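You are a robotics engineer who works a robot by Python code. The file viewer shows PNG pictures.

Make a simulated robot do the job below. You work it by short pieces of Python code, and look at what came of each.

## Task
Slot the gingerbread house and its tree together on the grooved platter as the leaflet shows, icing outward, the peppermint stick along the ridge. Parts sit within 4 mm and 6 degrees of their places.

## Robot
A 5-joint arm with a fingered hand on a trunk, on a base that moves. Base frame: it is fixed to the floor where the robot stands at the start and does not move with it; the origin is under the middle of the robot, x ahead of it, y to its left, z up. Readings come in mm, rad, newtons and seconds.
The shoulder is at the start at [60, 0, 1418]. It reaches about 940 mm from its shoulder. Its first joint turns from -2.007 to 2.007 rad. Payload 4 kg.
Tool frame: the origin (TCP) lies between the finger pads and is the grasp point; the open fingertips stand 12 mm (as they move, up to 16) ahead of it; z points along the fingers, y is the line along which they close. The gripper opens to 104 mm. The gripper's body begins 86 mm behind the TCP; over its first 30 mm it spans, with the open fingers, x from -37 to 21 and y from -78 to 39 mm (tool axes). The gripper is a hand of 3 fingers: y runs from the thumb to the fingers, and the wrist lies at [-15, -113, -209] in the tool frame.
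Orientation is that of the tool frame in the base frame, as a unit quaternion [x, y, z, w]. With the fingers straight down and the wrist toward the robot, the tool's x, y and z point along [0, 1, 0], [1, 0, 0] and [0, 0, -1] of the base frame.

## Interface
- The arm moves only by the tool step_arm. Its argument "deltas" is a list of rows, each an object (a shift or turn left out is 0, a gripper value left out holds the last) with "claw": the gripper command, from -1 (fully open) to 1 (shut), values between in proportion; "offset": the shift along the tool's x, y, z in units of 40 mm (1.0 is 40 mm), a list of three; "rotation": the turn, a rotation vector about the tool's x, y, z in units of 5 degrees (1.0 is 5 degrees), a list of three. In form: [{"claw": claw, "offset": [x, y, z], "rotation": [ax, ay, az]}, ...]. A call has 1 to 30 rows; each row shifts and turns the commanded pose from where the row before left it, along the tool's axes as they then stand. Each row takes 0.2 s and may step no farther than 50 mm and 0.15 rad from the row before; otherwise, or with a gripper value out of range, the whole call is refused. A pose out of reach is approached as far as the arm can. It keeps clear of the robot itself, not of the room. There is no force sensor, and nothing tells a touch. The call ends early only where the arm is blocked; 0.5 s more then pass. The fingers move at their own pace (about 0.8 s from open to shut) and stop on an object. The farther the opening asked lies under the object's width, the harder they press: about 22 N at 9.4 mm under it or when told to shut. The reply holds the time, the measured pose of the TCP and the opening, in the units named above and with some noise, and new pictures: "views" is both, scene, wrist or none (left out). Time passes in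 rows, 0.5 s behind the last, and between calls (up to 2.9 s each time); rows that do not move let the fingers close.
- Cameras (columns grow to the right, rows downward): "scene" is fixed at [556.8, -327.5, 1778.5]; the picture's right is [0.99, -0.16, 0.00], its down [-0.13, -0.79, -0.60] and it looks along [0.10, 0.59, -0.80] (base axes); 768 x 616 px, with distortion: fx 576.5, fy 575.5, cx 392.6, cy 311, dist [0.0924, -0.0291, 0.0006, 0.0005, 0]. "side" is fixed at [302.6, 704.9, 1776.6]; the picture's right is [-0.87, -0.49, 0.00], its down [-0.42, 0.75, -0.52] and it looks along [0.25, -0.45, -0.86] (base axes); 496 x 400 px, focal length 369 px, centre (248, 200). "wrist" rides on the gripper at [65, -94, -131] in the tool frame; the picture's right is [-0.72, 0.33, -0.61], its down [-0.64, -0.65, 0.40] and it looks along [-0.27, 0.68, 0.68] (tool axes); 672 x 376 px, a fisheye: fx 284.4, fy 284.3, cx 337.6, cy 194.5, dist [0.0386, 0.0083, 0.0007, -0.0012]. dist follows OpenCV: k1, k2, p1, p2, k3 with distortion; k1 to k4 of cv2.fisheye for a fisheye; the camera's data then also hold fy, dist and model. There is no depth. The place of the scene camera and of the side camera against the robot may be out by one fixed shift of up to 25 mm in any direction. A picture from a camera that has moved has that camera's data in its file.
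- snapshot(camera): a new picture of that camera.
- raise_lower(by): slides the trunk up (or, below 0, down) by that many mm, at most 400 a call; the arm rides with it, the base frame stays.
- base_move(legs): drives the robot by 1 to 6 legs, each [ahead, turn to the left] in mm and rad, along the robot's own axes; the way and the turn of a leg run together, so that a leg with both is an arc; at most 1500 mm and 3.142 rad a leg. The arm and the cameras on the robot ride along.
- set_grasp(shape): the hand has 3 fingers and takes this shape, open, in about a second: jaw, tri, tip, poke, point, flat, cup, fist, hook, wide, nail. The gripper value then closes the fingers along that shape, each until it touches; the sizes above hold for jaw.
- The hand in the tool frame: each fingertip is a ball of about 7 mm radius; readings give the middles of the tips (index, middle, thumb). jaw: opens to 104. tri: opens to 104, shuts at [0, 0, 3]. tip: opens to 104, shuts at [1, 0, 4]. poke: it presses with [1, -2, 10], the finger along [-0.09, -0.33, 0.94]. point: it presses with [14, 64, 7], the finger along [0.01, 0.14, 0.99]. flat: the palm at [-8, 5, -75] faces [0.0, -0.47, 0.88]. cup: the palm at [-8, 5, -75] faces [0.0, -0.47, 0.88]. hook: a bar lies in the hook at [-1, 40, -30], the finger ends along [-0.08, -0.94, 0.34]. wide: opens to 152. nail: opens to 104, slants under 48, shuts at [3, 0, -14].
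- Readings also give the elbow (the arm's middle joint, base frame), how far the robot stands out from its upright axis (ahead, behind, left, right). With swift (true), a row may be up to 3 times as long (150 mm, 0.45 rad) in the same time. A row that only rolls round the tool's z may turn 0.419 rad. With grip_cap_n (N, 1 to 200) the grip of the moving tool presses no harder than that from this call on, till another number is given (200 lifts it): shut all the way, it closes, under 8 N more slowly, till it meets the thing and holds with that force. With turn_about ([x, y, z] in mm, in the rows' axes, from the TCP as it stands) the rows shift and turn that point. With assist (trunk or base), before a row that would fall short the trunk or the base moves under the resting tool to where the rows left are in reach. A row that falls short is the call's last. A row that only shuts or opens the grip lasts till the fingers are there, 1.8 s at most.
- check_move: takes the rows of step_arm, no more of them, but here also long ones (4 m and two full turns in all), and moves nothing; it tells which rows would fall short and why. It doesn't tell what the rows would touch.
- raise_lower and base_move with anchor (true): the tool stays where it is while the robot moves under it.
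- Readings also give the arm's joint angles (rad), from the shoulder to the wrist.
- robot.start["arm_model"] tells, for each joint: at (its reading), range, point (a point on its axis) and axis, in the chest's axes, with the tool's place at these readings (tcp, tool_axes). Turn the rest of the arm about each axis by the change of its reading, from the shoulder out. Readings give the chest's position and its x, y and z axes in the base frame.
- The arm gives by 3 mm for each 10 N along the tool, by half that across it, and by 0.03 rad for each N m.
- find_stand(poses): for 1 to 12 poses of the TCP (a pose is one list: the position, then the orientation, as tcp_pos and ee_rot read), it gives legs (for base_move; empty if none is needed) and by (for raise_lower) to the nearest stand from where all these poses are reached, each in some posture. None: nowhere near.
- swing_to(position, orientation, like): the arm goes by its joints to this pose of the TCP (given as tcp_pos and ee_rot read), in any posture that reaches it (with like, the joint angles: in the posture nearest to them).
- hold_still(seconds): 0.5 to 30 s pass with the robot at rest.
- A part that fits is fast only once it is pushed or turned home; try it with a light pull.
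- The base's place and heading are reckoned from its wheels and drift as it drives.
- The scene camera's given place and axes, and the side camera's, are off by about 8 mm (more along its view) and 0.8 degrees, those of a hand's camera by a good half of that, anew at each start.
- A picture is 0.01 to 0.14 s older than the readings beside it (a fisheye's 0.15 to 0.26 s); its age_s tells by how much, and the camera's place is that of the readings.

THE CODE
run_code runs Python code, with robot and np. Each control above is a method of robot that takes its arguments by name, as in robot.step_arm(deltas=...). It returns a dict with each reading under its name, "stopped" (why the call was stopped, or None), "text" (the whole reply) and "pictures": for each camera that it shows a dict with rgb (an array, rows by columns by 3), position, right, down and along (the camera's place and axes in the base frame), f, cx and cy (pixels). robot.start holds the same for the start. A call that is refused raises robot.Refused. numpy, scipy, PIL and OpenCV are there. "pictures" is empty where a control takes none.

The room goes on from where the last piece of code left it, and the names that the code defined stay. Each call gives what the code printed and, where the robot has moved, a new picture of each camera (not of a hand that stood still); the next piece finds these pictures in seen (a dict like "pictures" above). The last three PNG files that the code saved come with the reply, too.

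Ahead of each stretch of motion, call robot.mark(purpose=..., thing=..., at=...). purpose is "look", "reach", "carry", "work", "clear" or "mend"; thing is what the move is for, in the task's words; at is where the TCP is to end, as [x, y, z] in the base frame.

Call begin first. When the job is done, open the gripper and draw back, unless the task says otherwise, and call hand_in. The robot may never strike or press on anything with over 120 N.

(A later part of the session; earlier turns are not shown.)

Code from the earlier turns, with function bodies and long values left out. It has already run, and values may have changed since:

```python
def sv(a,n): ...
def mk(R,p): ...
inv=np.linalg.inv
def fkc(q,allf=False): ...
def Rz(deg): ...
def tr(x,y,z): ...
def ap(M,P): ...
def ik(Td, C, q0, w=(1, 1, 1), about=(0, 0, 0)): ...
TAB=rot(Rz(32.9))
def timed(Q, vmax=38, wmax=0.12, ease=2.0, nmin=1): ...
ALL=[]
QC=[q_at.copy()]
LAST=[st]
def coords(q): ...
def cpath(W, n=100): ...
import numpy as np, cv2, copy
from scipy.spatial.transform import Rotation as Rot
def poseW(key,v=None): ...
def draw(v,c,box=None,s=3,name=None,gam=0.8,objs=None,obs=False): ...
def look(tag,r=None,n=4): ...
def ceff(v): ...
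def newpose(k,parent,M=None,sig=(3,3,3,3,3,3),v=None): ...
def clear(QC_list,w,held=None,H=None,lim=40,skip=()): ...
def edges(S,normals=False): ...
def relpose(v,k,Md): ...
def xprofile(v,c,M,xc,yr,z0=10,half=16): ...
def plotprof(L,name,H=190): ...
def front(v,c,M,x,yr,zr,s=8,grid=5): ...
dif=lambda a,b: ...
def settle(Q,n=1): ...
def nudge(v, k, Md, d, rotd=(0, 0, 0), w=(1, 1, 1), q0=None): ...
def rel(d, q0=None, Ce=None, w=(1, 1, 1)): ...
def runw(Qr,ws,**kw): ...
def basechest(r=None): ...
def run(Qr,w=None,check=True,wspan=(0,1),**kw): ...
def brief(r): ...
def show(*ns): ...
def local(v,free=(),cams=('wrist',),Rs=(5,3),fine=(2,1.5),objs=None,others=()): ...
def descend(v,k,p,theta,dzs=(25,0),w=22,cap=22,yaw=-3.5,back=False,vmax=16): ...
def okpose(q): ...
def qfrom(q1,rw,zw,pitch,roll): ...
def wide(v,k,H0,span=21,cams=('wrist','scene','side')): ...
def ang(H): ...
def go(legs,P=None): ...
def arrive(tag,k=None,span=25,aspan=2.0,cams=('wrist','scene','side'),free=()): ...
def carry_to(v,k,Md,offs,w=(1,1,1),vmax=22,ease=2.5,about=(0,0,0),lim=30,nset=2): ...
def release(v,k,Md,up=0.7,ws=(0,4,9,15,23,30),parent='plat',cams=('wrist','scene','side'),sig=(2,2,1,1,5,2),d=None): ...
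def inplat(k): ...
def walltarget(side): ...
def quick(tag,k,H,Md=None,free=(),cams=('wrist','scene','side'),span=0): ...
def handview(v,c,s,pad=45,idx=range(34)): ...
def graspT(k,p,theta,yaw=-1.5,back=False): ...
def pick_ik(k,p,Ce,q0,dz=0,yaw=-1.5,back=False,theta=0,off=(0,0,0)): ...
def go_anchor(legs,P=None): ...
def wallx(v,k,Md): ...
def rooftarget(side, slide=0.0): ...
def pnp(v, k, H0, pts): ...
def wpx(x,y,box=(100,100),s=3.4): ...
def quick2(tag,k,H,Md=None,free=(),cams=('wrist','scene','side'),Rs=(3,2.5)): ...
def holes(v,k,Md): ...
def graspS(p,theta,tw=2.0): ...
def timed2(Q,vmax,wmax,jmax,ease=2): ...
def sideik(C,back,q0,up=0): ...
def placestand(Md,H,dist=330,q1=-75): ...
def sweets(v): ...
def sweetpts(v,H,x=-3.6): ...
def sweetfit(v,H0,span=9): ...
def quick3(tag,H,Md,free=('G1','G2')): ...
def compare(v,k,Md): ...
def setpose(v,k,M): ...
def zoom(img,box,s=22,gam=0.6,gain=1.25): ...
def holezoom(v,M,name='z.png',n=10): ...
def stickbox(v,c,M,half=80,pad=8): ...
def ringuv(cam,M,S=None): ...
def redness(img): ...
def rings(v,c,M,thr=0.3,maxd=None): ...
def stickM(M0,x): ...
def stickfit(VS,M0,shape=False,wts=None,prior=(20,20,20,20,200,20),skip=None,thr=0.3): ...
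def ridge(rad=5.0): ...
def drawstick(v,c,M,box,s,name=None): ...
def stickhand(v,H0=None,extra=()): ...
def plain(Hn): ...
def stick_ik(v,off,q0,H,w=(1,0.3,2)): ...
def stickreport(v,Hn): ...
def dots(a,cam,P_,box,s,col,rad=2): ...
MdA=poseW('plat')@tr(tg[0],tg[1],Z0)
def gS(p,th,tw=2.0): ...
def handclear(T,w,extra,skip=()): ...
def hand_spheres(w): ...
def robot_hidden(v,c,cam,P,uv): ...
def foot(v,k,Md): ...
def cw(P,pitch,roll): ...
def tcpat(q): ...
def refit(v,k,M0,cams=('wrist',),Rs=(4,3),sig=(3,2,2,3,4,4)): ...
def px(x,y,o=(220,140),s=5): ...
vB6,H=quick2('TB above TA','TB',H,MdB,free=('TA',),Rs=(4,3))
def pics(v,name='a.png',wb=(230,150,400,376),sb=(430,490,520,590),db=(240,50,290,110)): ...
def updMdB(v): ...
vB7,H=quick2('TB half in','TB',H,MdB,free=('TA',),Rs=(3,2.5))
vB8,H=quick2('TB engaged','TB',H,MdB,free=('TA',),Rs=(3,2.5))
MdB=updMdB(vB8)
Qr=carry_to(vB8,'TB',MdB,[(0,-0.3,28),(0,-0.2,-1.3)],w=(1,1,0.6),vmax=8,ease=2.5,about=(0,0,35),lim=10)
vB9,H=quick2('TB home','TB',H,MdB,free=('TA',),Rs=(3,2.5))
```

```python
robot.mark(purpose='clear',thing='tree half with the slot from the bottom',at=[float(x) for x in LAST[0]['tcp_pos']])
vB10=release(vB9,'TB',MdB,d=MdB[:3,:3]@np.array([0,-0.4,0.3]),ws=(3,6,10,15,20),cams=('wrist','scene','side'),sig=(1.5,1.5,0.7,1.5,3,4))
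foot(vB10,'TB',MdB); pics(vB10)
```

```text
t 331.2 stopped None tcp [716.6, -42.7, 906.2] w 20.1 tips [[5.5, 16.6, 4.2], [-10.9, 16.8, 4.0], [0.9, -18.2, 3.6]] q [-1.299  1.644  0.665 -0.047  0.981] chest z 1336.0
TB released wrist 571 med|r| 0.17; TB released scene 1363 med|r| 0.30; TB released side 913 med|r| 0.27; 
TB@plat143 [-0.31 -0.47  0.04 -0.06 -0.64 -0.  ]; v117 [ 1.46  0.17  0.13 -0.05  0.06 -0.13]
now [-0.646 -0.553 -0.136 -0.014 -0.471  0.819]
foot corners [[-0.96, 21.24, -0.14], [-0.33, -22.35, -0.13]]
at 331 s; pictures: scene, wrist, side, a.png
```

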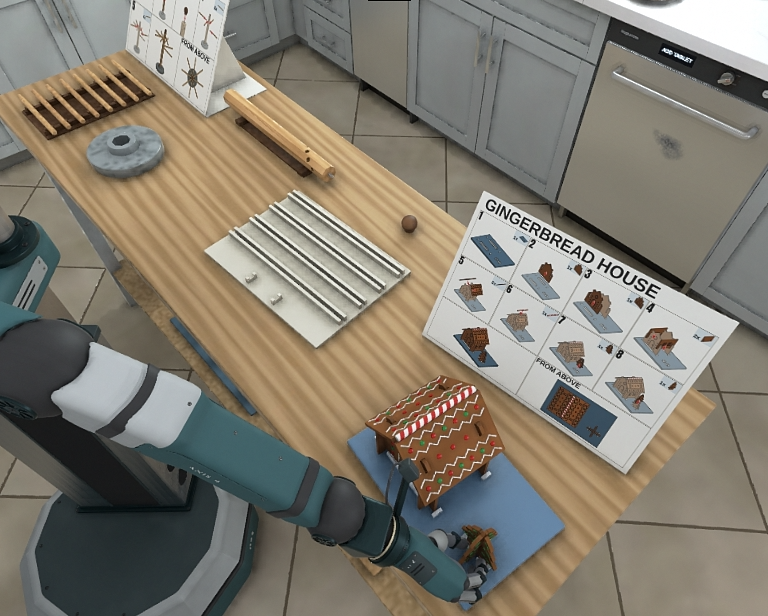

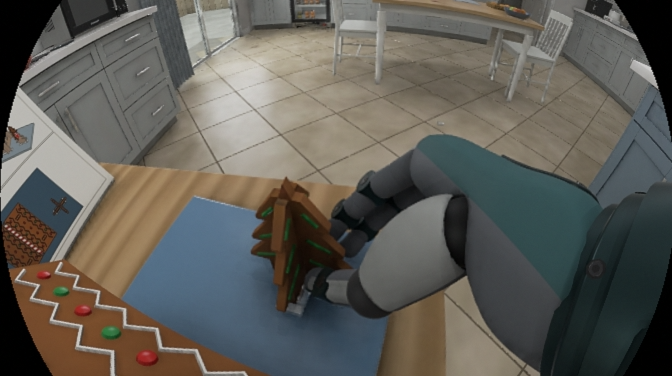

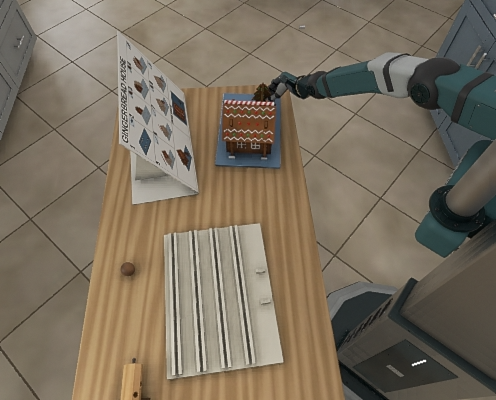

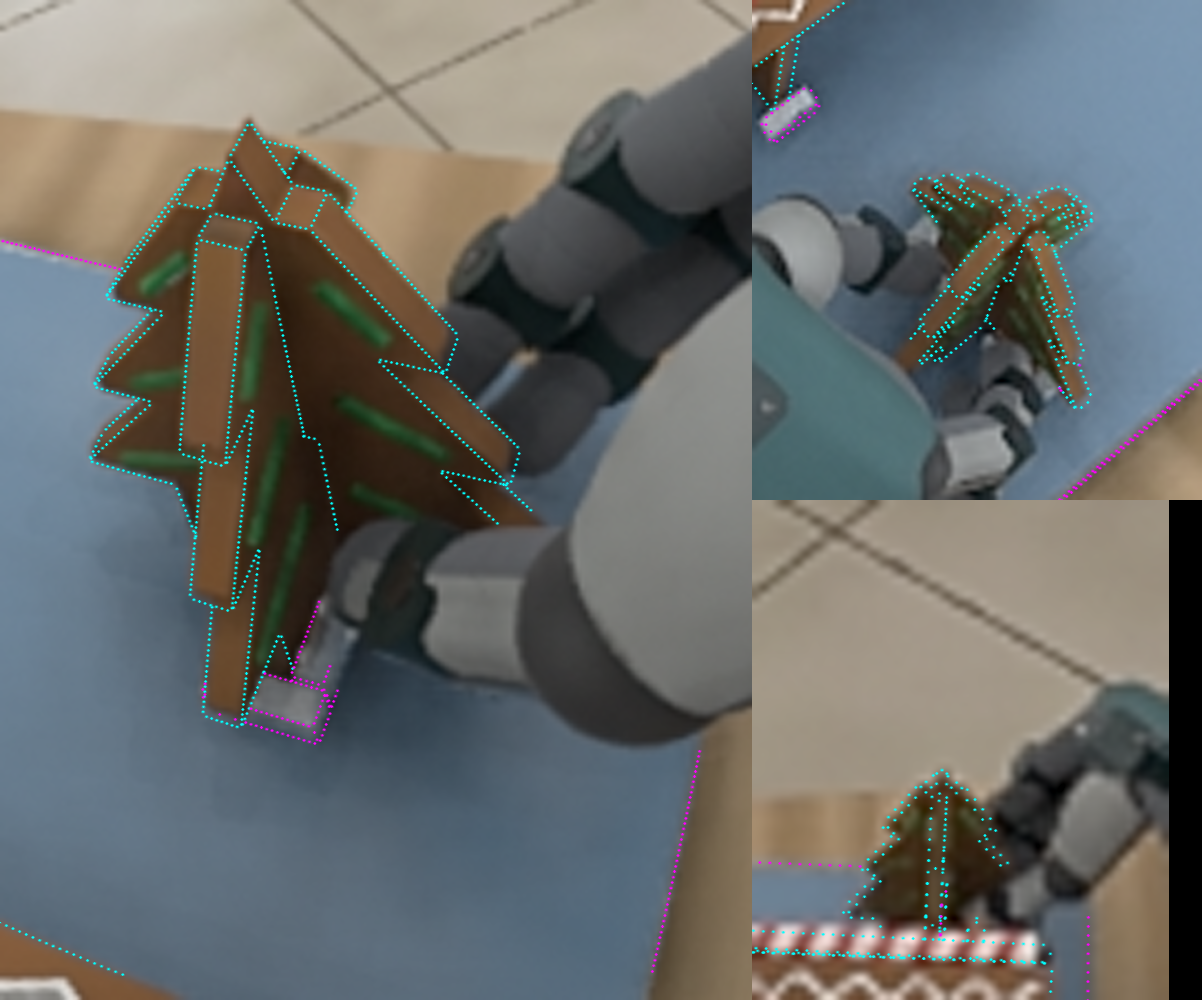

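```python
Ce=ceff(vB10); T0=Ce@fkc(QC[0]); c0=coords(QC[0])
qa=ik(T0@tr(0,0,-30),Ce,QC[0],w=(1,0.5,1))[0]; qb=ik(T0@tr(0,0,-65),Ce,qa,w=(1,0.5,1))[0]
def cw(P,pitch,roll): return ('c',np.r_[ap(inv(Ce)@TAB,np.array(P,float)),pitch,roll])
print((inv(TAB)@T0)[:3,3],(inv(TAB)@Ce@fkc(qb))[:3,3],coords(qb)[3:])
Qd=cpath([QC[0],qa,qb,cw((385,-410,1050),c0[3]+0.05,c0[4])],100); Qr=timed(Qd,vmax=30,ease=3); print(len(Qr),np.degrees(Qr[-1]).round(1))
print(clear([(q,Ce) for q in Qd[:40:2]],20,lim=45)); ws=20+40*np.clip((np.arange(len(Qr))/(len(Qr)-1)-0.5)/0.5,0,1)
for q,w in list(zip(Qr,ws))[3:]: print(round(w),clear([(q,Ce)],w,lim=70))
print(clear([(Qr[-1],Ce)],60,lim=200))
```

```text
[ 519.989 -479.392  905.822] [ 478.683 -474.274  955.748] [2.283 0.933]
12 [-67.7  54.   96.7 -18.1  55.9]
{'hand-table': (25.5, 0, 11), 'hand-stick': (40.0, 0, 46), 'hand-G2': (44.5, 0, 25), 'hand-R2': (32.8, 0, 29), 'hand-TA': (4.2, 0, 0), 'hand-TB': (4.4, 0, 22), 'hand-plat': (17.3, 0, 11)}
20 {'hand-table': (50.1, 0, 11), 'hand-stick': (57.8, 0, 46), 'hand-G2': (51.3, 0, 24), 'hand-W1': (60.6, 0, 25), 'hand-R1': (66.1, 0, 46), 'hand-R2': (39.5, 0, 25), 'hand-TA': (24.6, 0, 0), 'hand-TB': (10.9, 0, 22), 'hand-plat': (42.8, 0, 11)}
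20 {'hand-G2': (63.2, 0, 24), 'hand-W1': (67.2, 0, 24), 'hand-R2': (46.8, 0, 24), 'hand-TA': (43.1, 0, 0), 'hand-TB': (29.6, 0, 22), 'hand-plat': (64.4, 0, 11)}
20 {'hand-R2': (58.8, 0, 24), 'hand-TA': (62.7, 0, 0), 'hand-TB': (54.0, 0, 0)}
24 {}
31 {}
38 {}
45 {}
53 {}
60 {}
{'hand-table': (178.8, 0, 11), 'hand-stick': (128.6, 0, 22), 'hand-G2': (140.1, 0, 22), 'hand-W1': (146.8, 0, 22), 'hand-W2': (185.5, 0, 22), 'hand-R1': (128.3, 0, 22), 'hand-R2': (122.6, 0, 22), 'hand-TA': (175.8, 0, 0), 'hand-TB': (170.4, 0, 0), 'hand-plat': (194.0, 0, 11)}
at 331 s; pictures: none, as the robot has not moved
```

```python
robot.mark(purpose='clear',thing='gingerbread house and tree',at=tcpat(Qr[-1]))
r=run(settle(Qr,1),w=60,wspan=(0.45,0.92))
vF=look('final',n=8); local(vF,cams=('wrist','scene','side'),Rs=(5,3))
F=[newpose(k,'plat',v=vF,sig=(.8,.8,.5,.6,.8,.8)) for k in ('G1','G2','W1','W2','R1','R2','TA','TB')]
local(vF,free=F,cams=('wrist','scene','side'),Rs=(2.5,2))
for k in ('G1','G2','W1','W2','R1','R2','TA','TB'):
    M=inplat(k); print(k,M[:3,3].round(1),np.degrees(Rot.from_matrix(M[:3,:3]).as_euler('ZYX')).round(1))
print('TA',relpose(vF,'TA',MdA),'TB',relpose(vF,'TB',MdA@mk(Rz(-90),[0,0,0])))
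a=draw(vF,'scene',(335,360,585,616),3.6,None); b=zoom(vF['scene']['rgb'],(335,360,585,616),3.6,0.8,1.0); sv(np.hstack([a,b[:a.shape[0]]]),'a.png')
a=draw(vF,'wrist',(0,120,400,376),3.5,'b.png')
sv(zoom(vF['side']['rgb'],(200,65,300,180),9,0.75,1.05),'c.png')
```

```text
t 333.8 stopped None tcp [568.0, -73.1, 1049.5] w 56.8 tips [[5.5, 37.5, 3.8], [-11.5, 36.7, 4.7], [-1.5, -36.5, 2.3]] q [-1.182  0.941  1.693 -0.326  0.979] chest z 1335.9
 q err (deg) [-0.064 -0.087  0.335 -0.622  0.157]
final wrist 584 med|r| 0.24; final scene 1411 med|r| 0.30; final side 920 med|r| 0.27; 
v118 [ 0.01  1.94 -0.72 -0.15 -0.14 -0.01]
final wrist 582 med|r| 0.20; final scene 1405 med|r| 0.28; final side 911 med|r| 0.27; 
G1@plat144 [ 0.35  0.06  0.11  0.14  0.04 -0.28]; G2@plat145 [-0.46  1.24  0.21 -0.3  -0.03  0.16]; R1@plat148 [ 0.83 -0.11  0.49  0.26 -0.33  0.28]; R2@plat149 [ 0.41  0.33  0.34 -0.39 -0.43 -0.07]; TA@plat150 [-0.27  0.24 -0.02  0.08 -0.04  0.08]; TB@plat151 [-0.75 -0.2   0.36  0.11  0.62  0.38]; W1@plat146 [ 0.43  0.19  0.06 -0.01  0.46 -0.5 ]; W2@plat147 [-0.34 -0.65  0.06  0.19 -0.1  -0.6 ]; v118 [-0.74  2.03 -0.53 -0.13 -0.03 -0.03]
G1 [48.7 -0.3  2.1] [179.9   0.2   0. ]
G2 [-50.7   0.9   2.1] [ 0.1 -0.2 -0.3]
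W1 [ -0.4 -55.4   0.8] [89.2  0.7 -0.1]
W2 [-1.5 54.2  1.7] [-90.7   0.2   0.3]
R1 [-0.6 75.7 77.6] [-89.8  43.7   0.4]
R2 [ -1.5 -76.4  78.7] [89.  44.5 -0.4]
TA [ -35.7 -155.2    1.2] [-0.6 -0.3 -0.5]
TB [ -36.5 -153.6    2. ] [-88.8   0.2   0.1]
TA [-0.757 -0.67  -0.589 -0.452 -0.265 -0.573] TB [-0.938 -1.568  0.214  0.09   0.155  1.195]
at 334 s; pictures: scene, wrist, side, a.png, b.png, c.png
```

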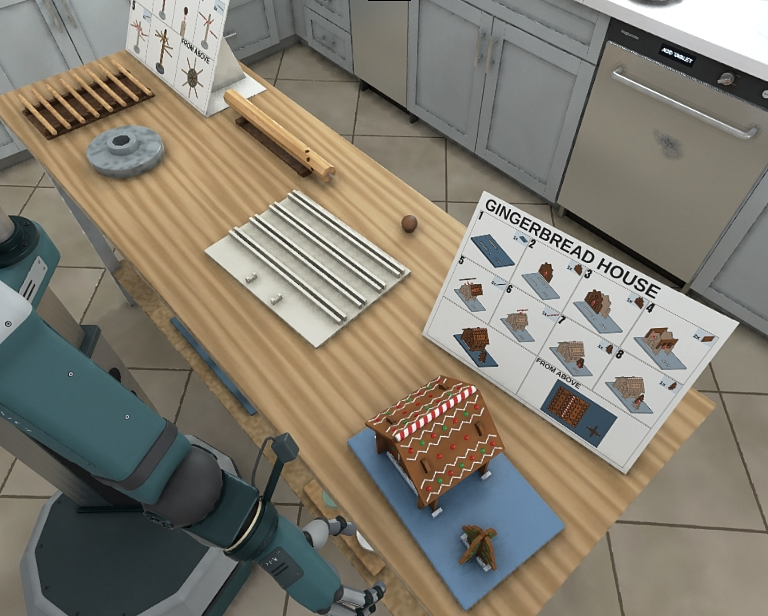

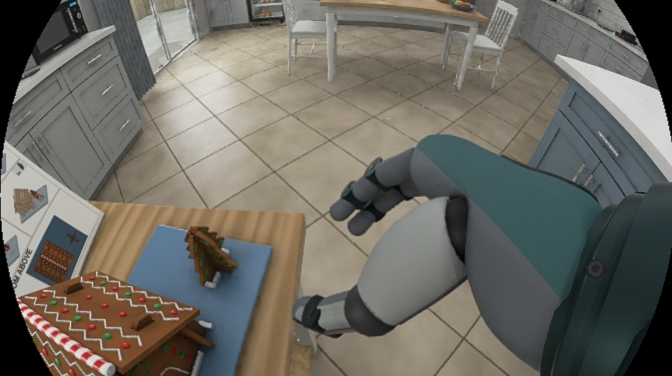

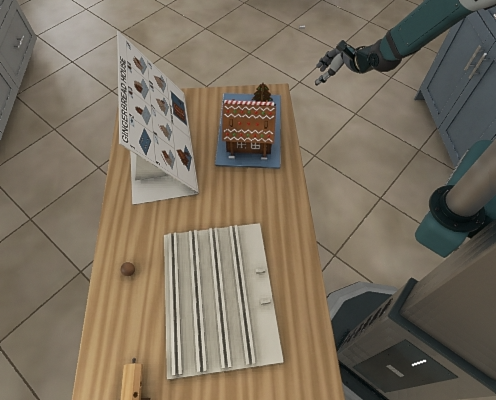

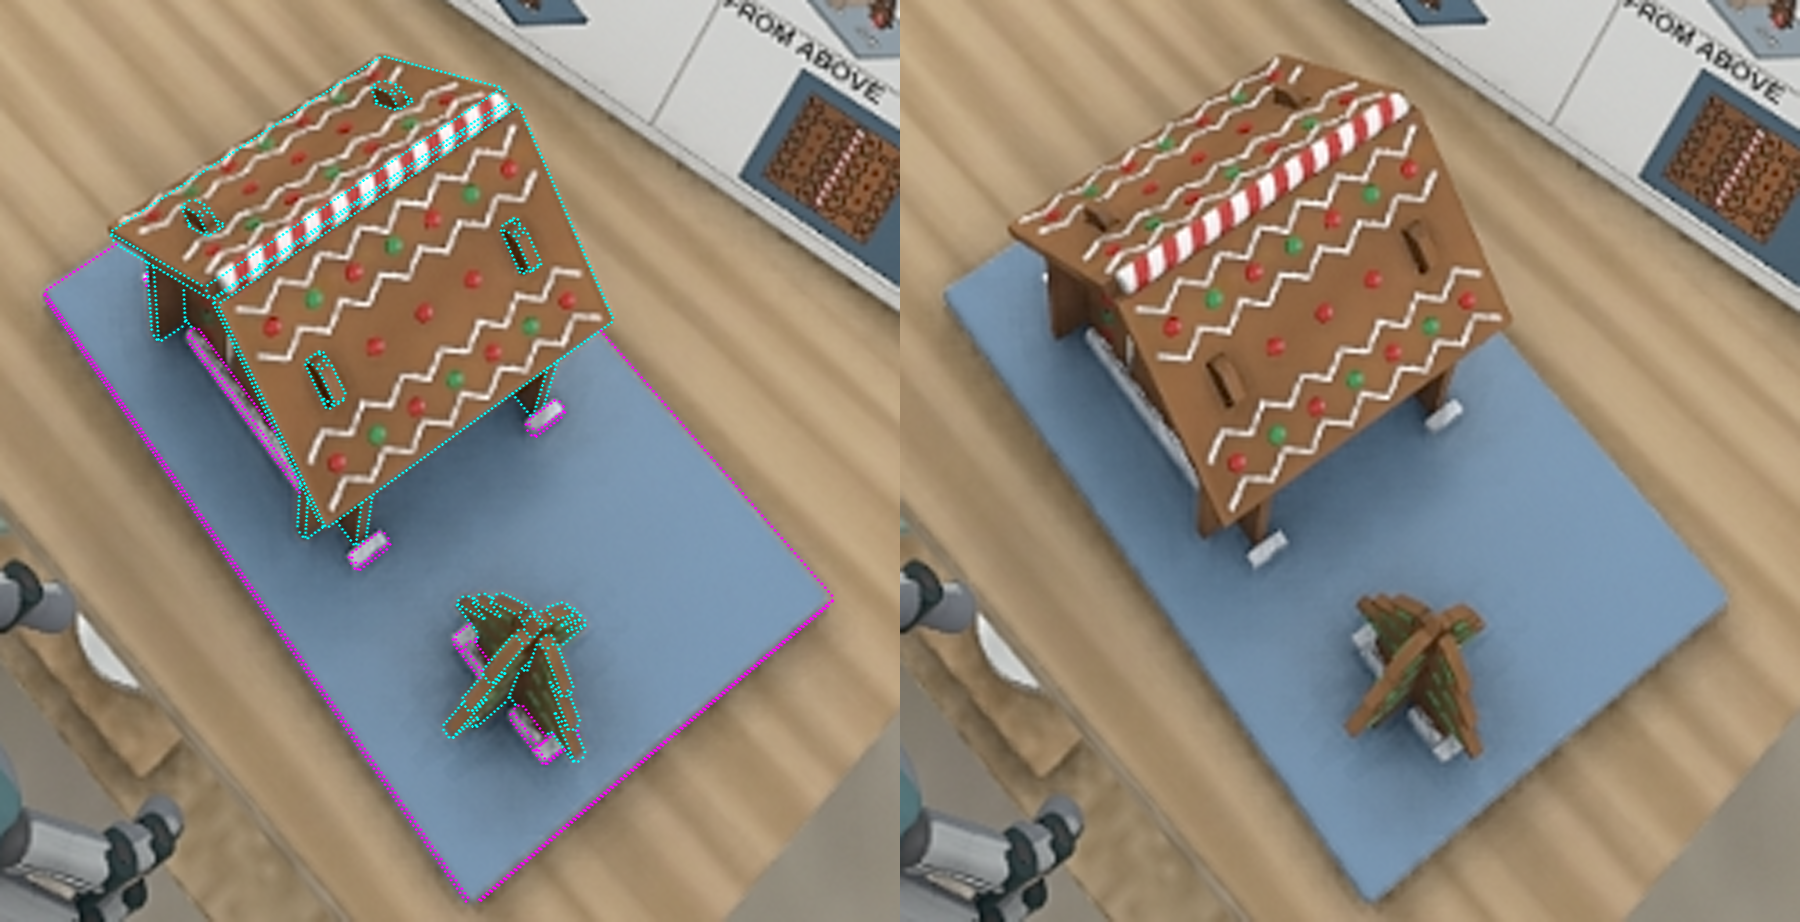

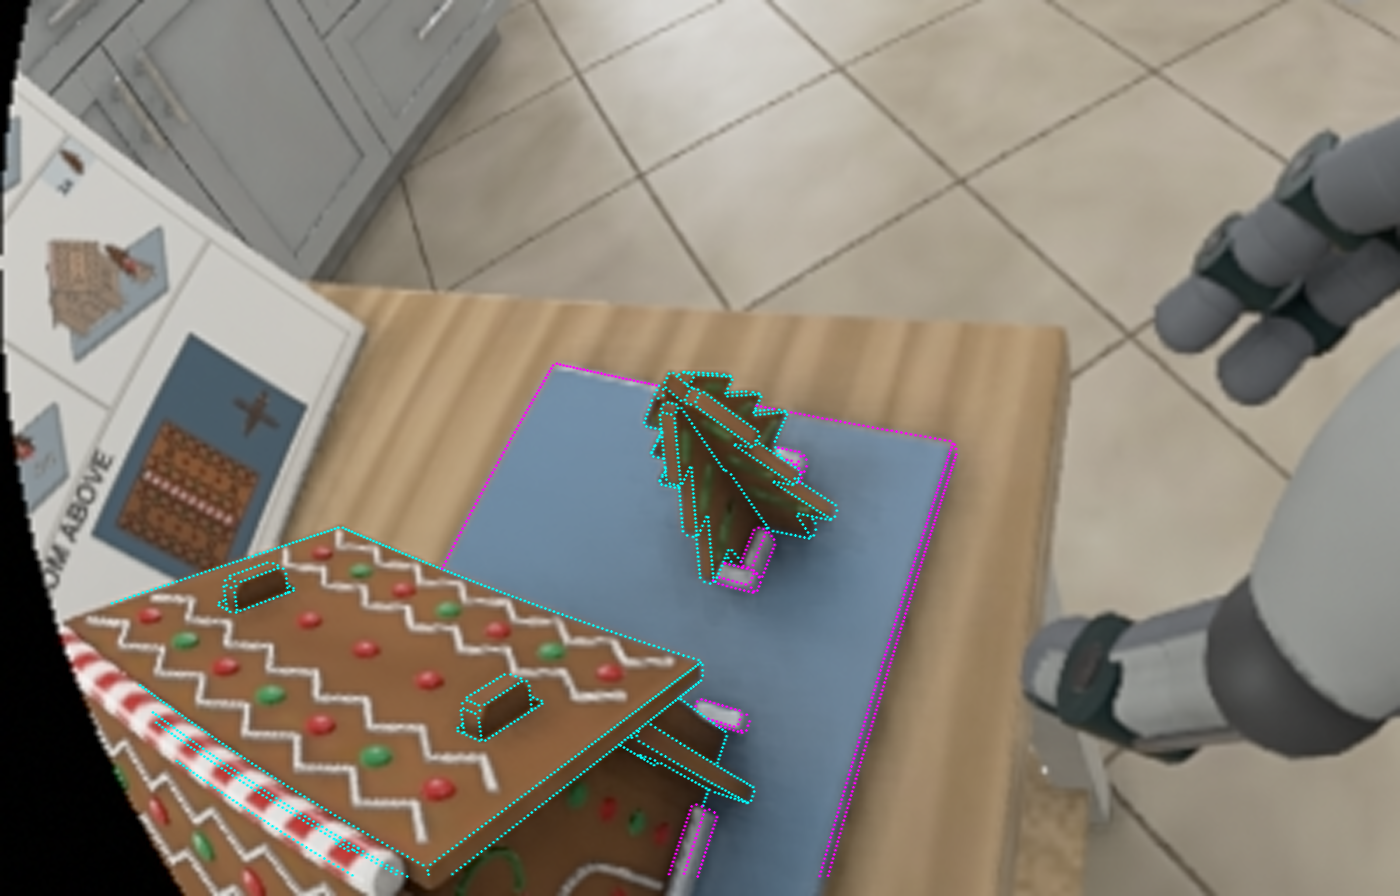

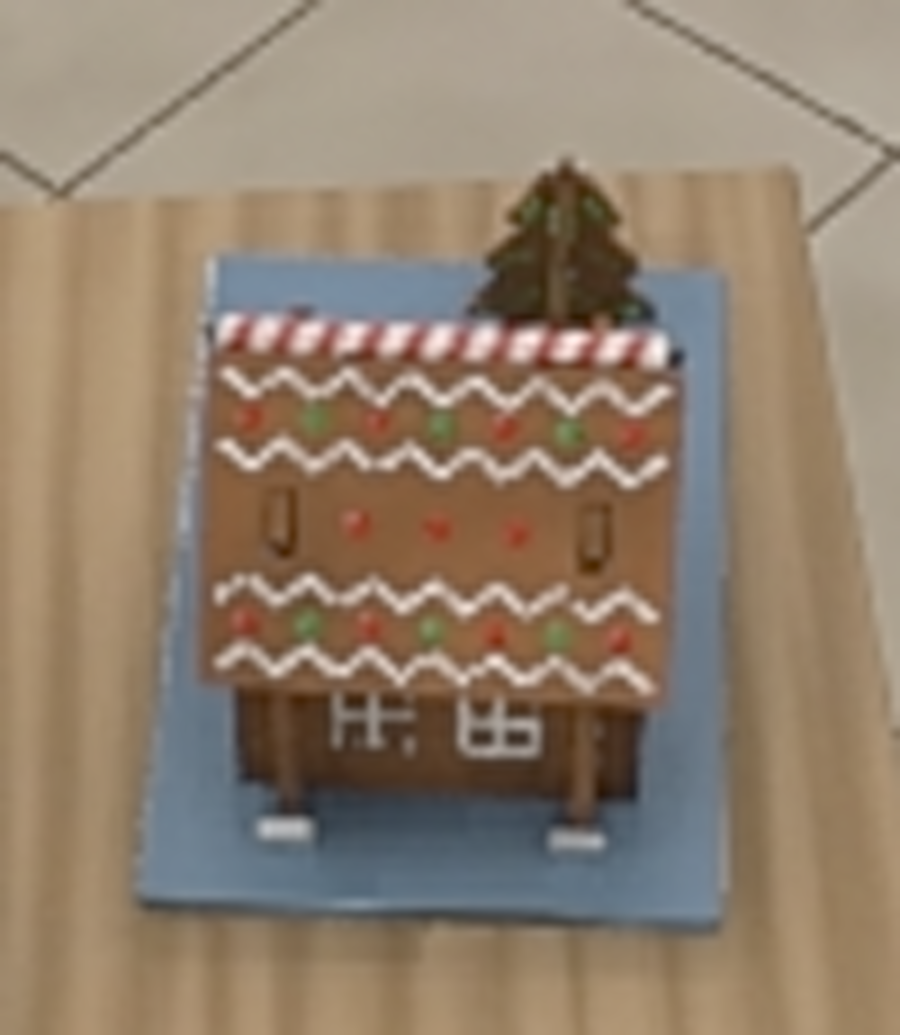

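```python
out=[]
for c in ('scene','side'):
    a=np.asarray(robot.start['pictures'][c]['rgb'] if c in robot.start['pictures'] else ALL[0][c]['rgb'],np.float32); b=np.asarray(vF[c]['rgb'],np.float32)
    a=a*np.median(b)/np.median(a); d=np.clip(np.abs(cv2.GaussianBlur(a,(0,0),0.8)-cv2.GaussianBlur(b,(0,0),0.8))*4,0,255)
    im=np.hstack([np.clip(a,0,255),d]).astype(np.uint8); out.append(cv2.resize(im,(1536,int(im.shape[0]*1536/im.shape[1]))))
sv(np.vstack(out),'a.png')
```

```text
at 334 s; pictures: a.png
```

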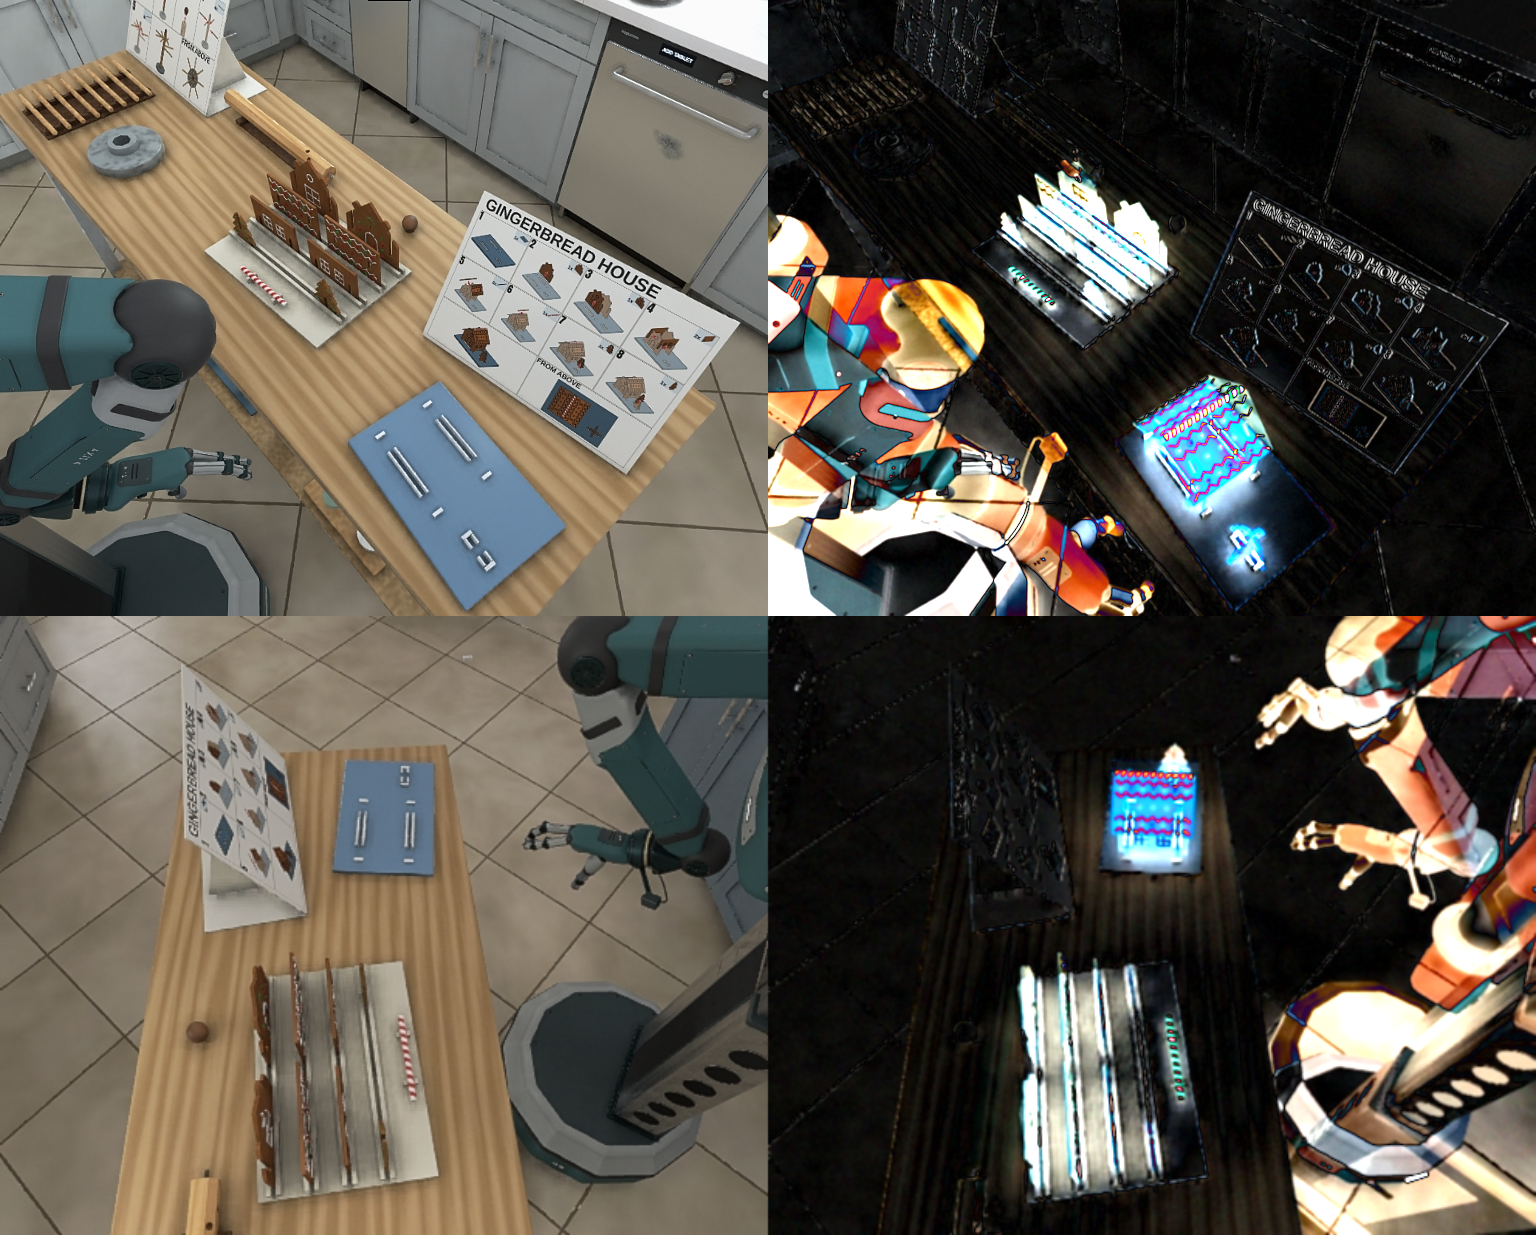

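Request:
hand_in()

```text
Handed in.
```

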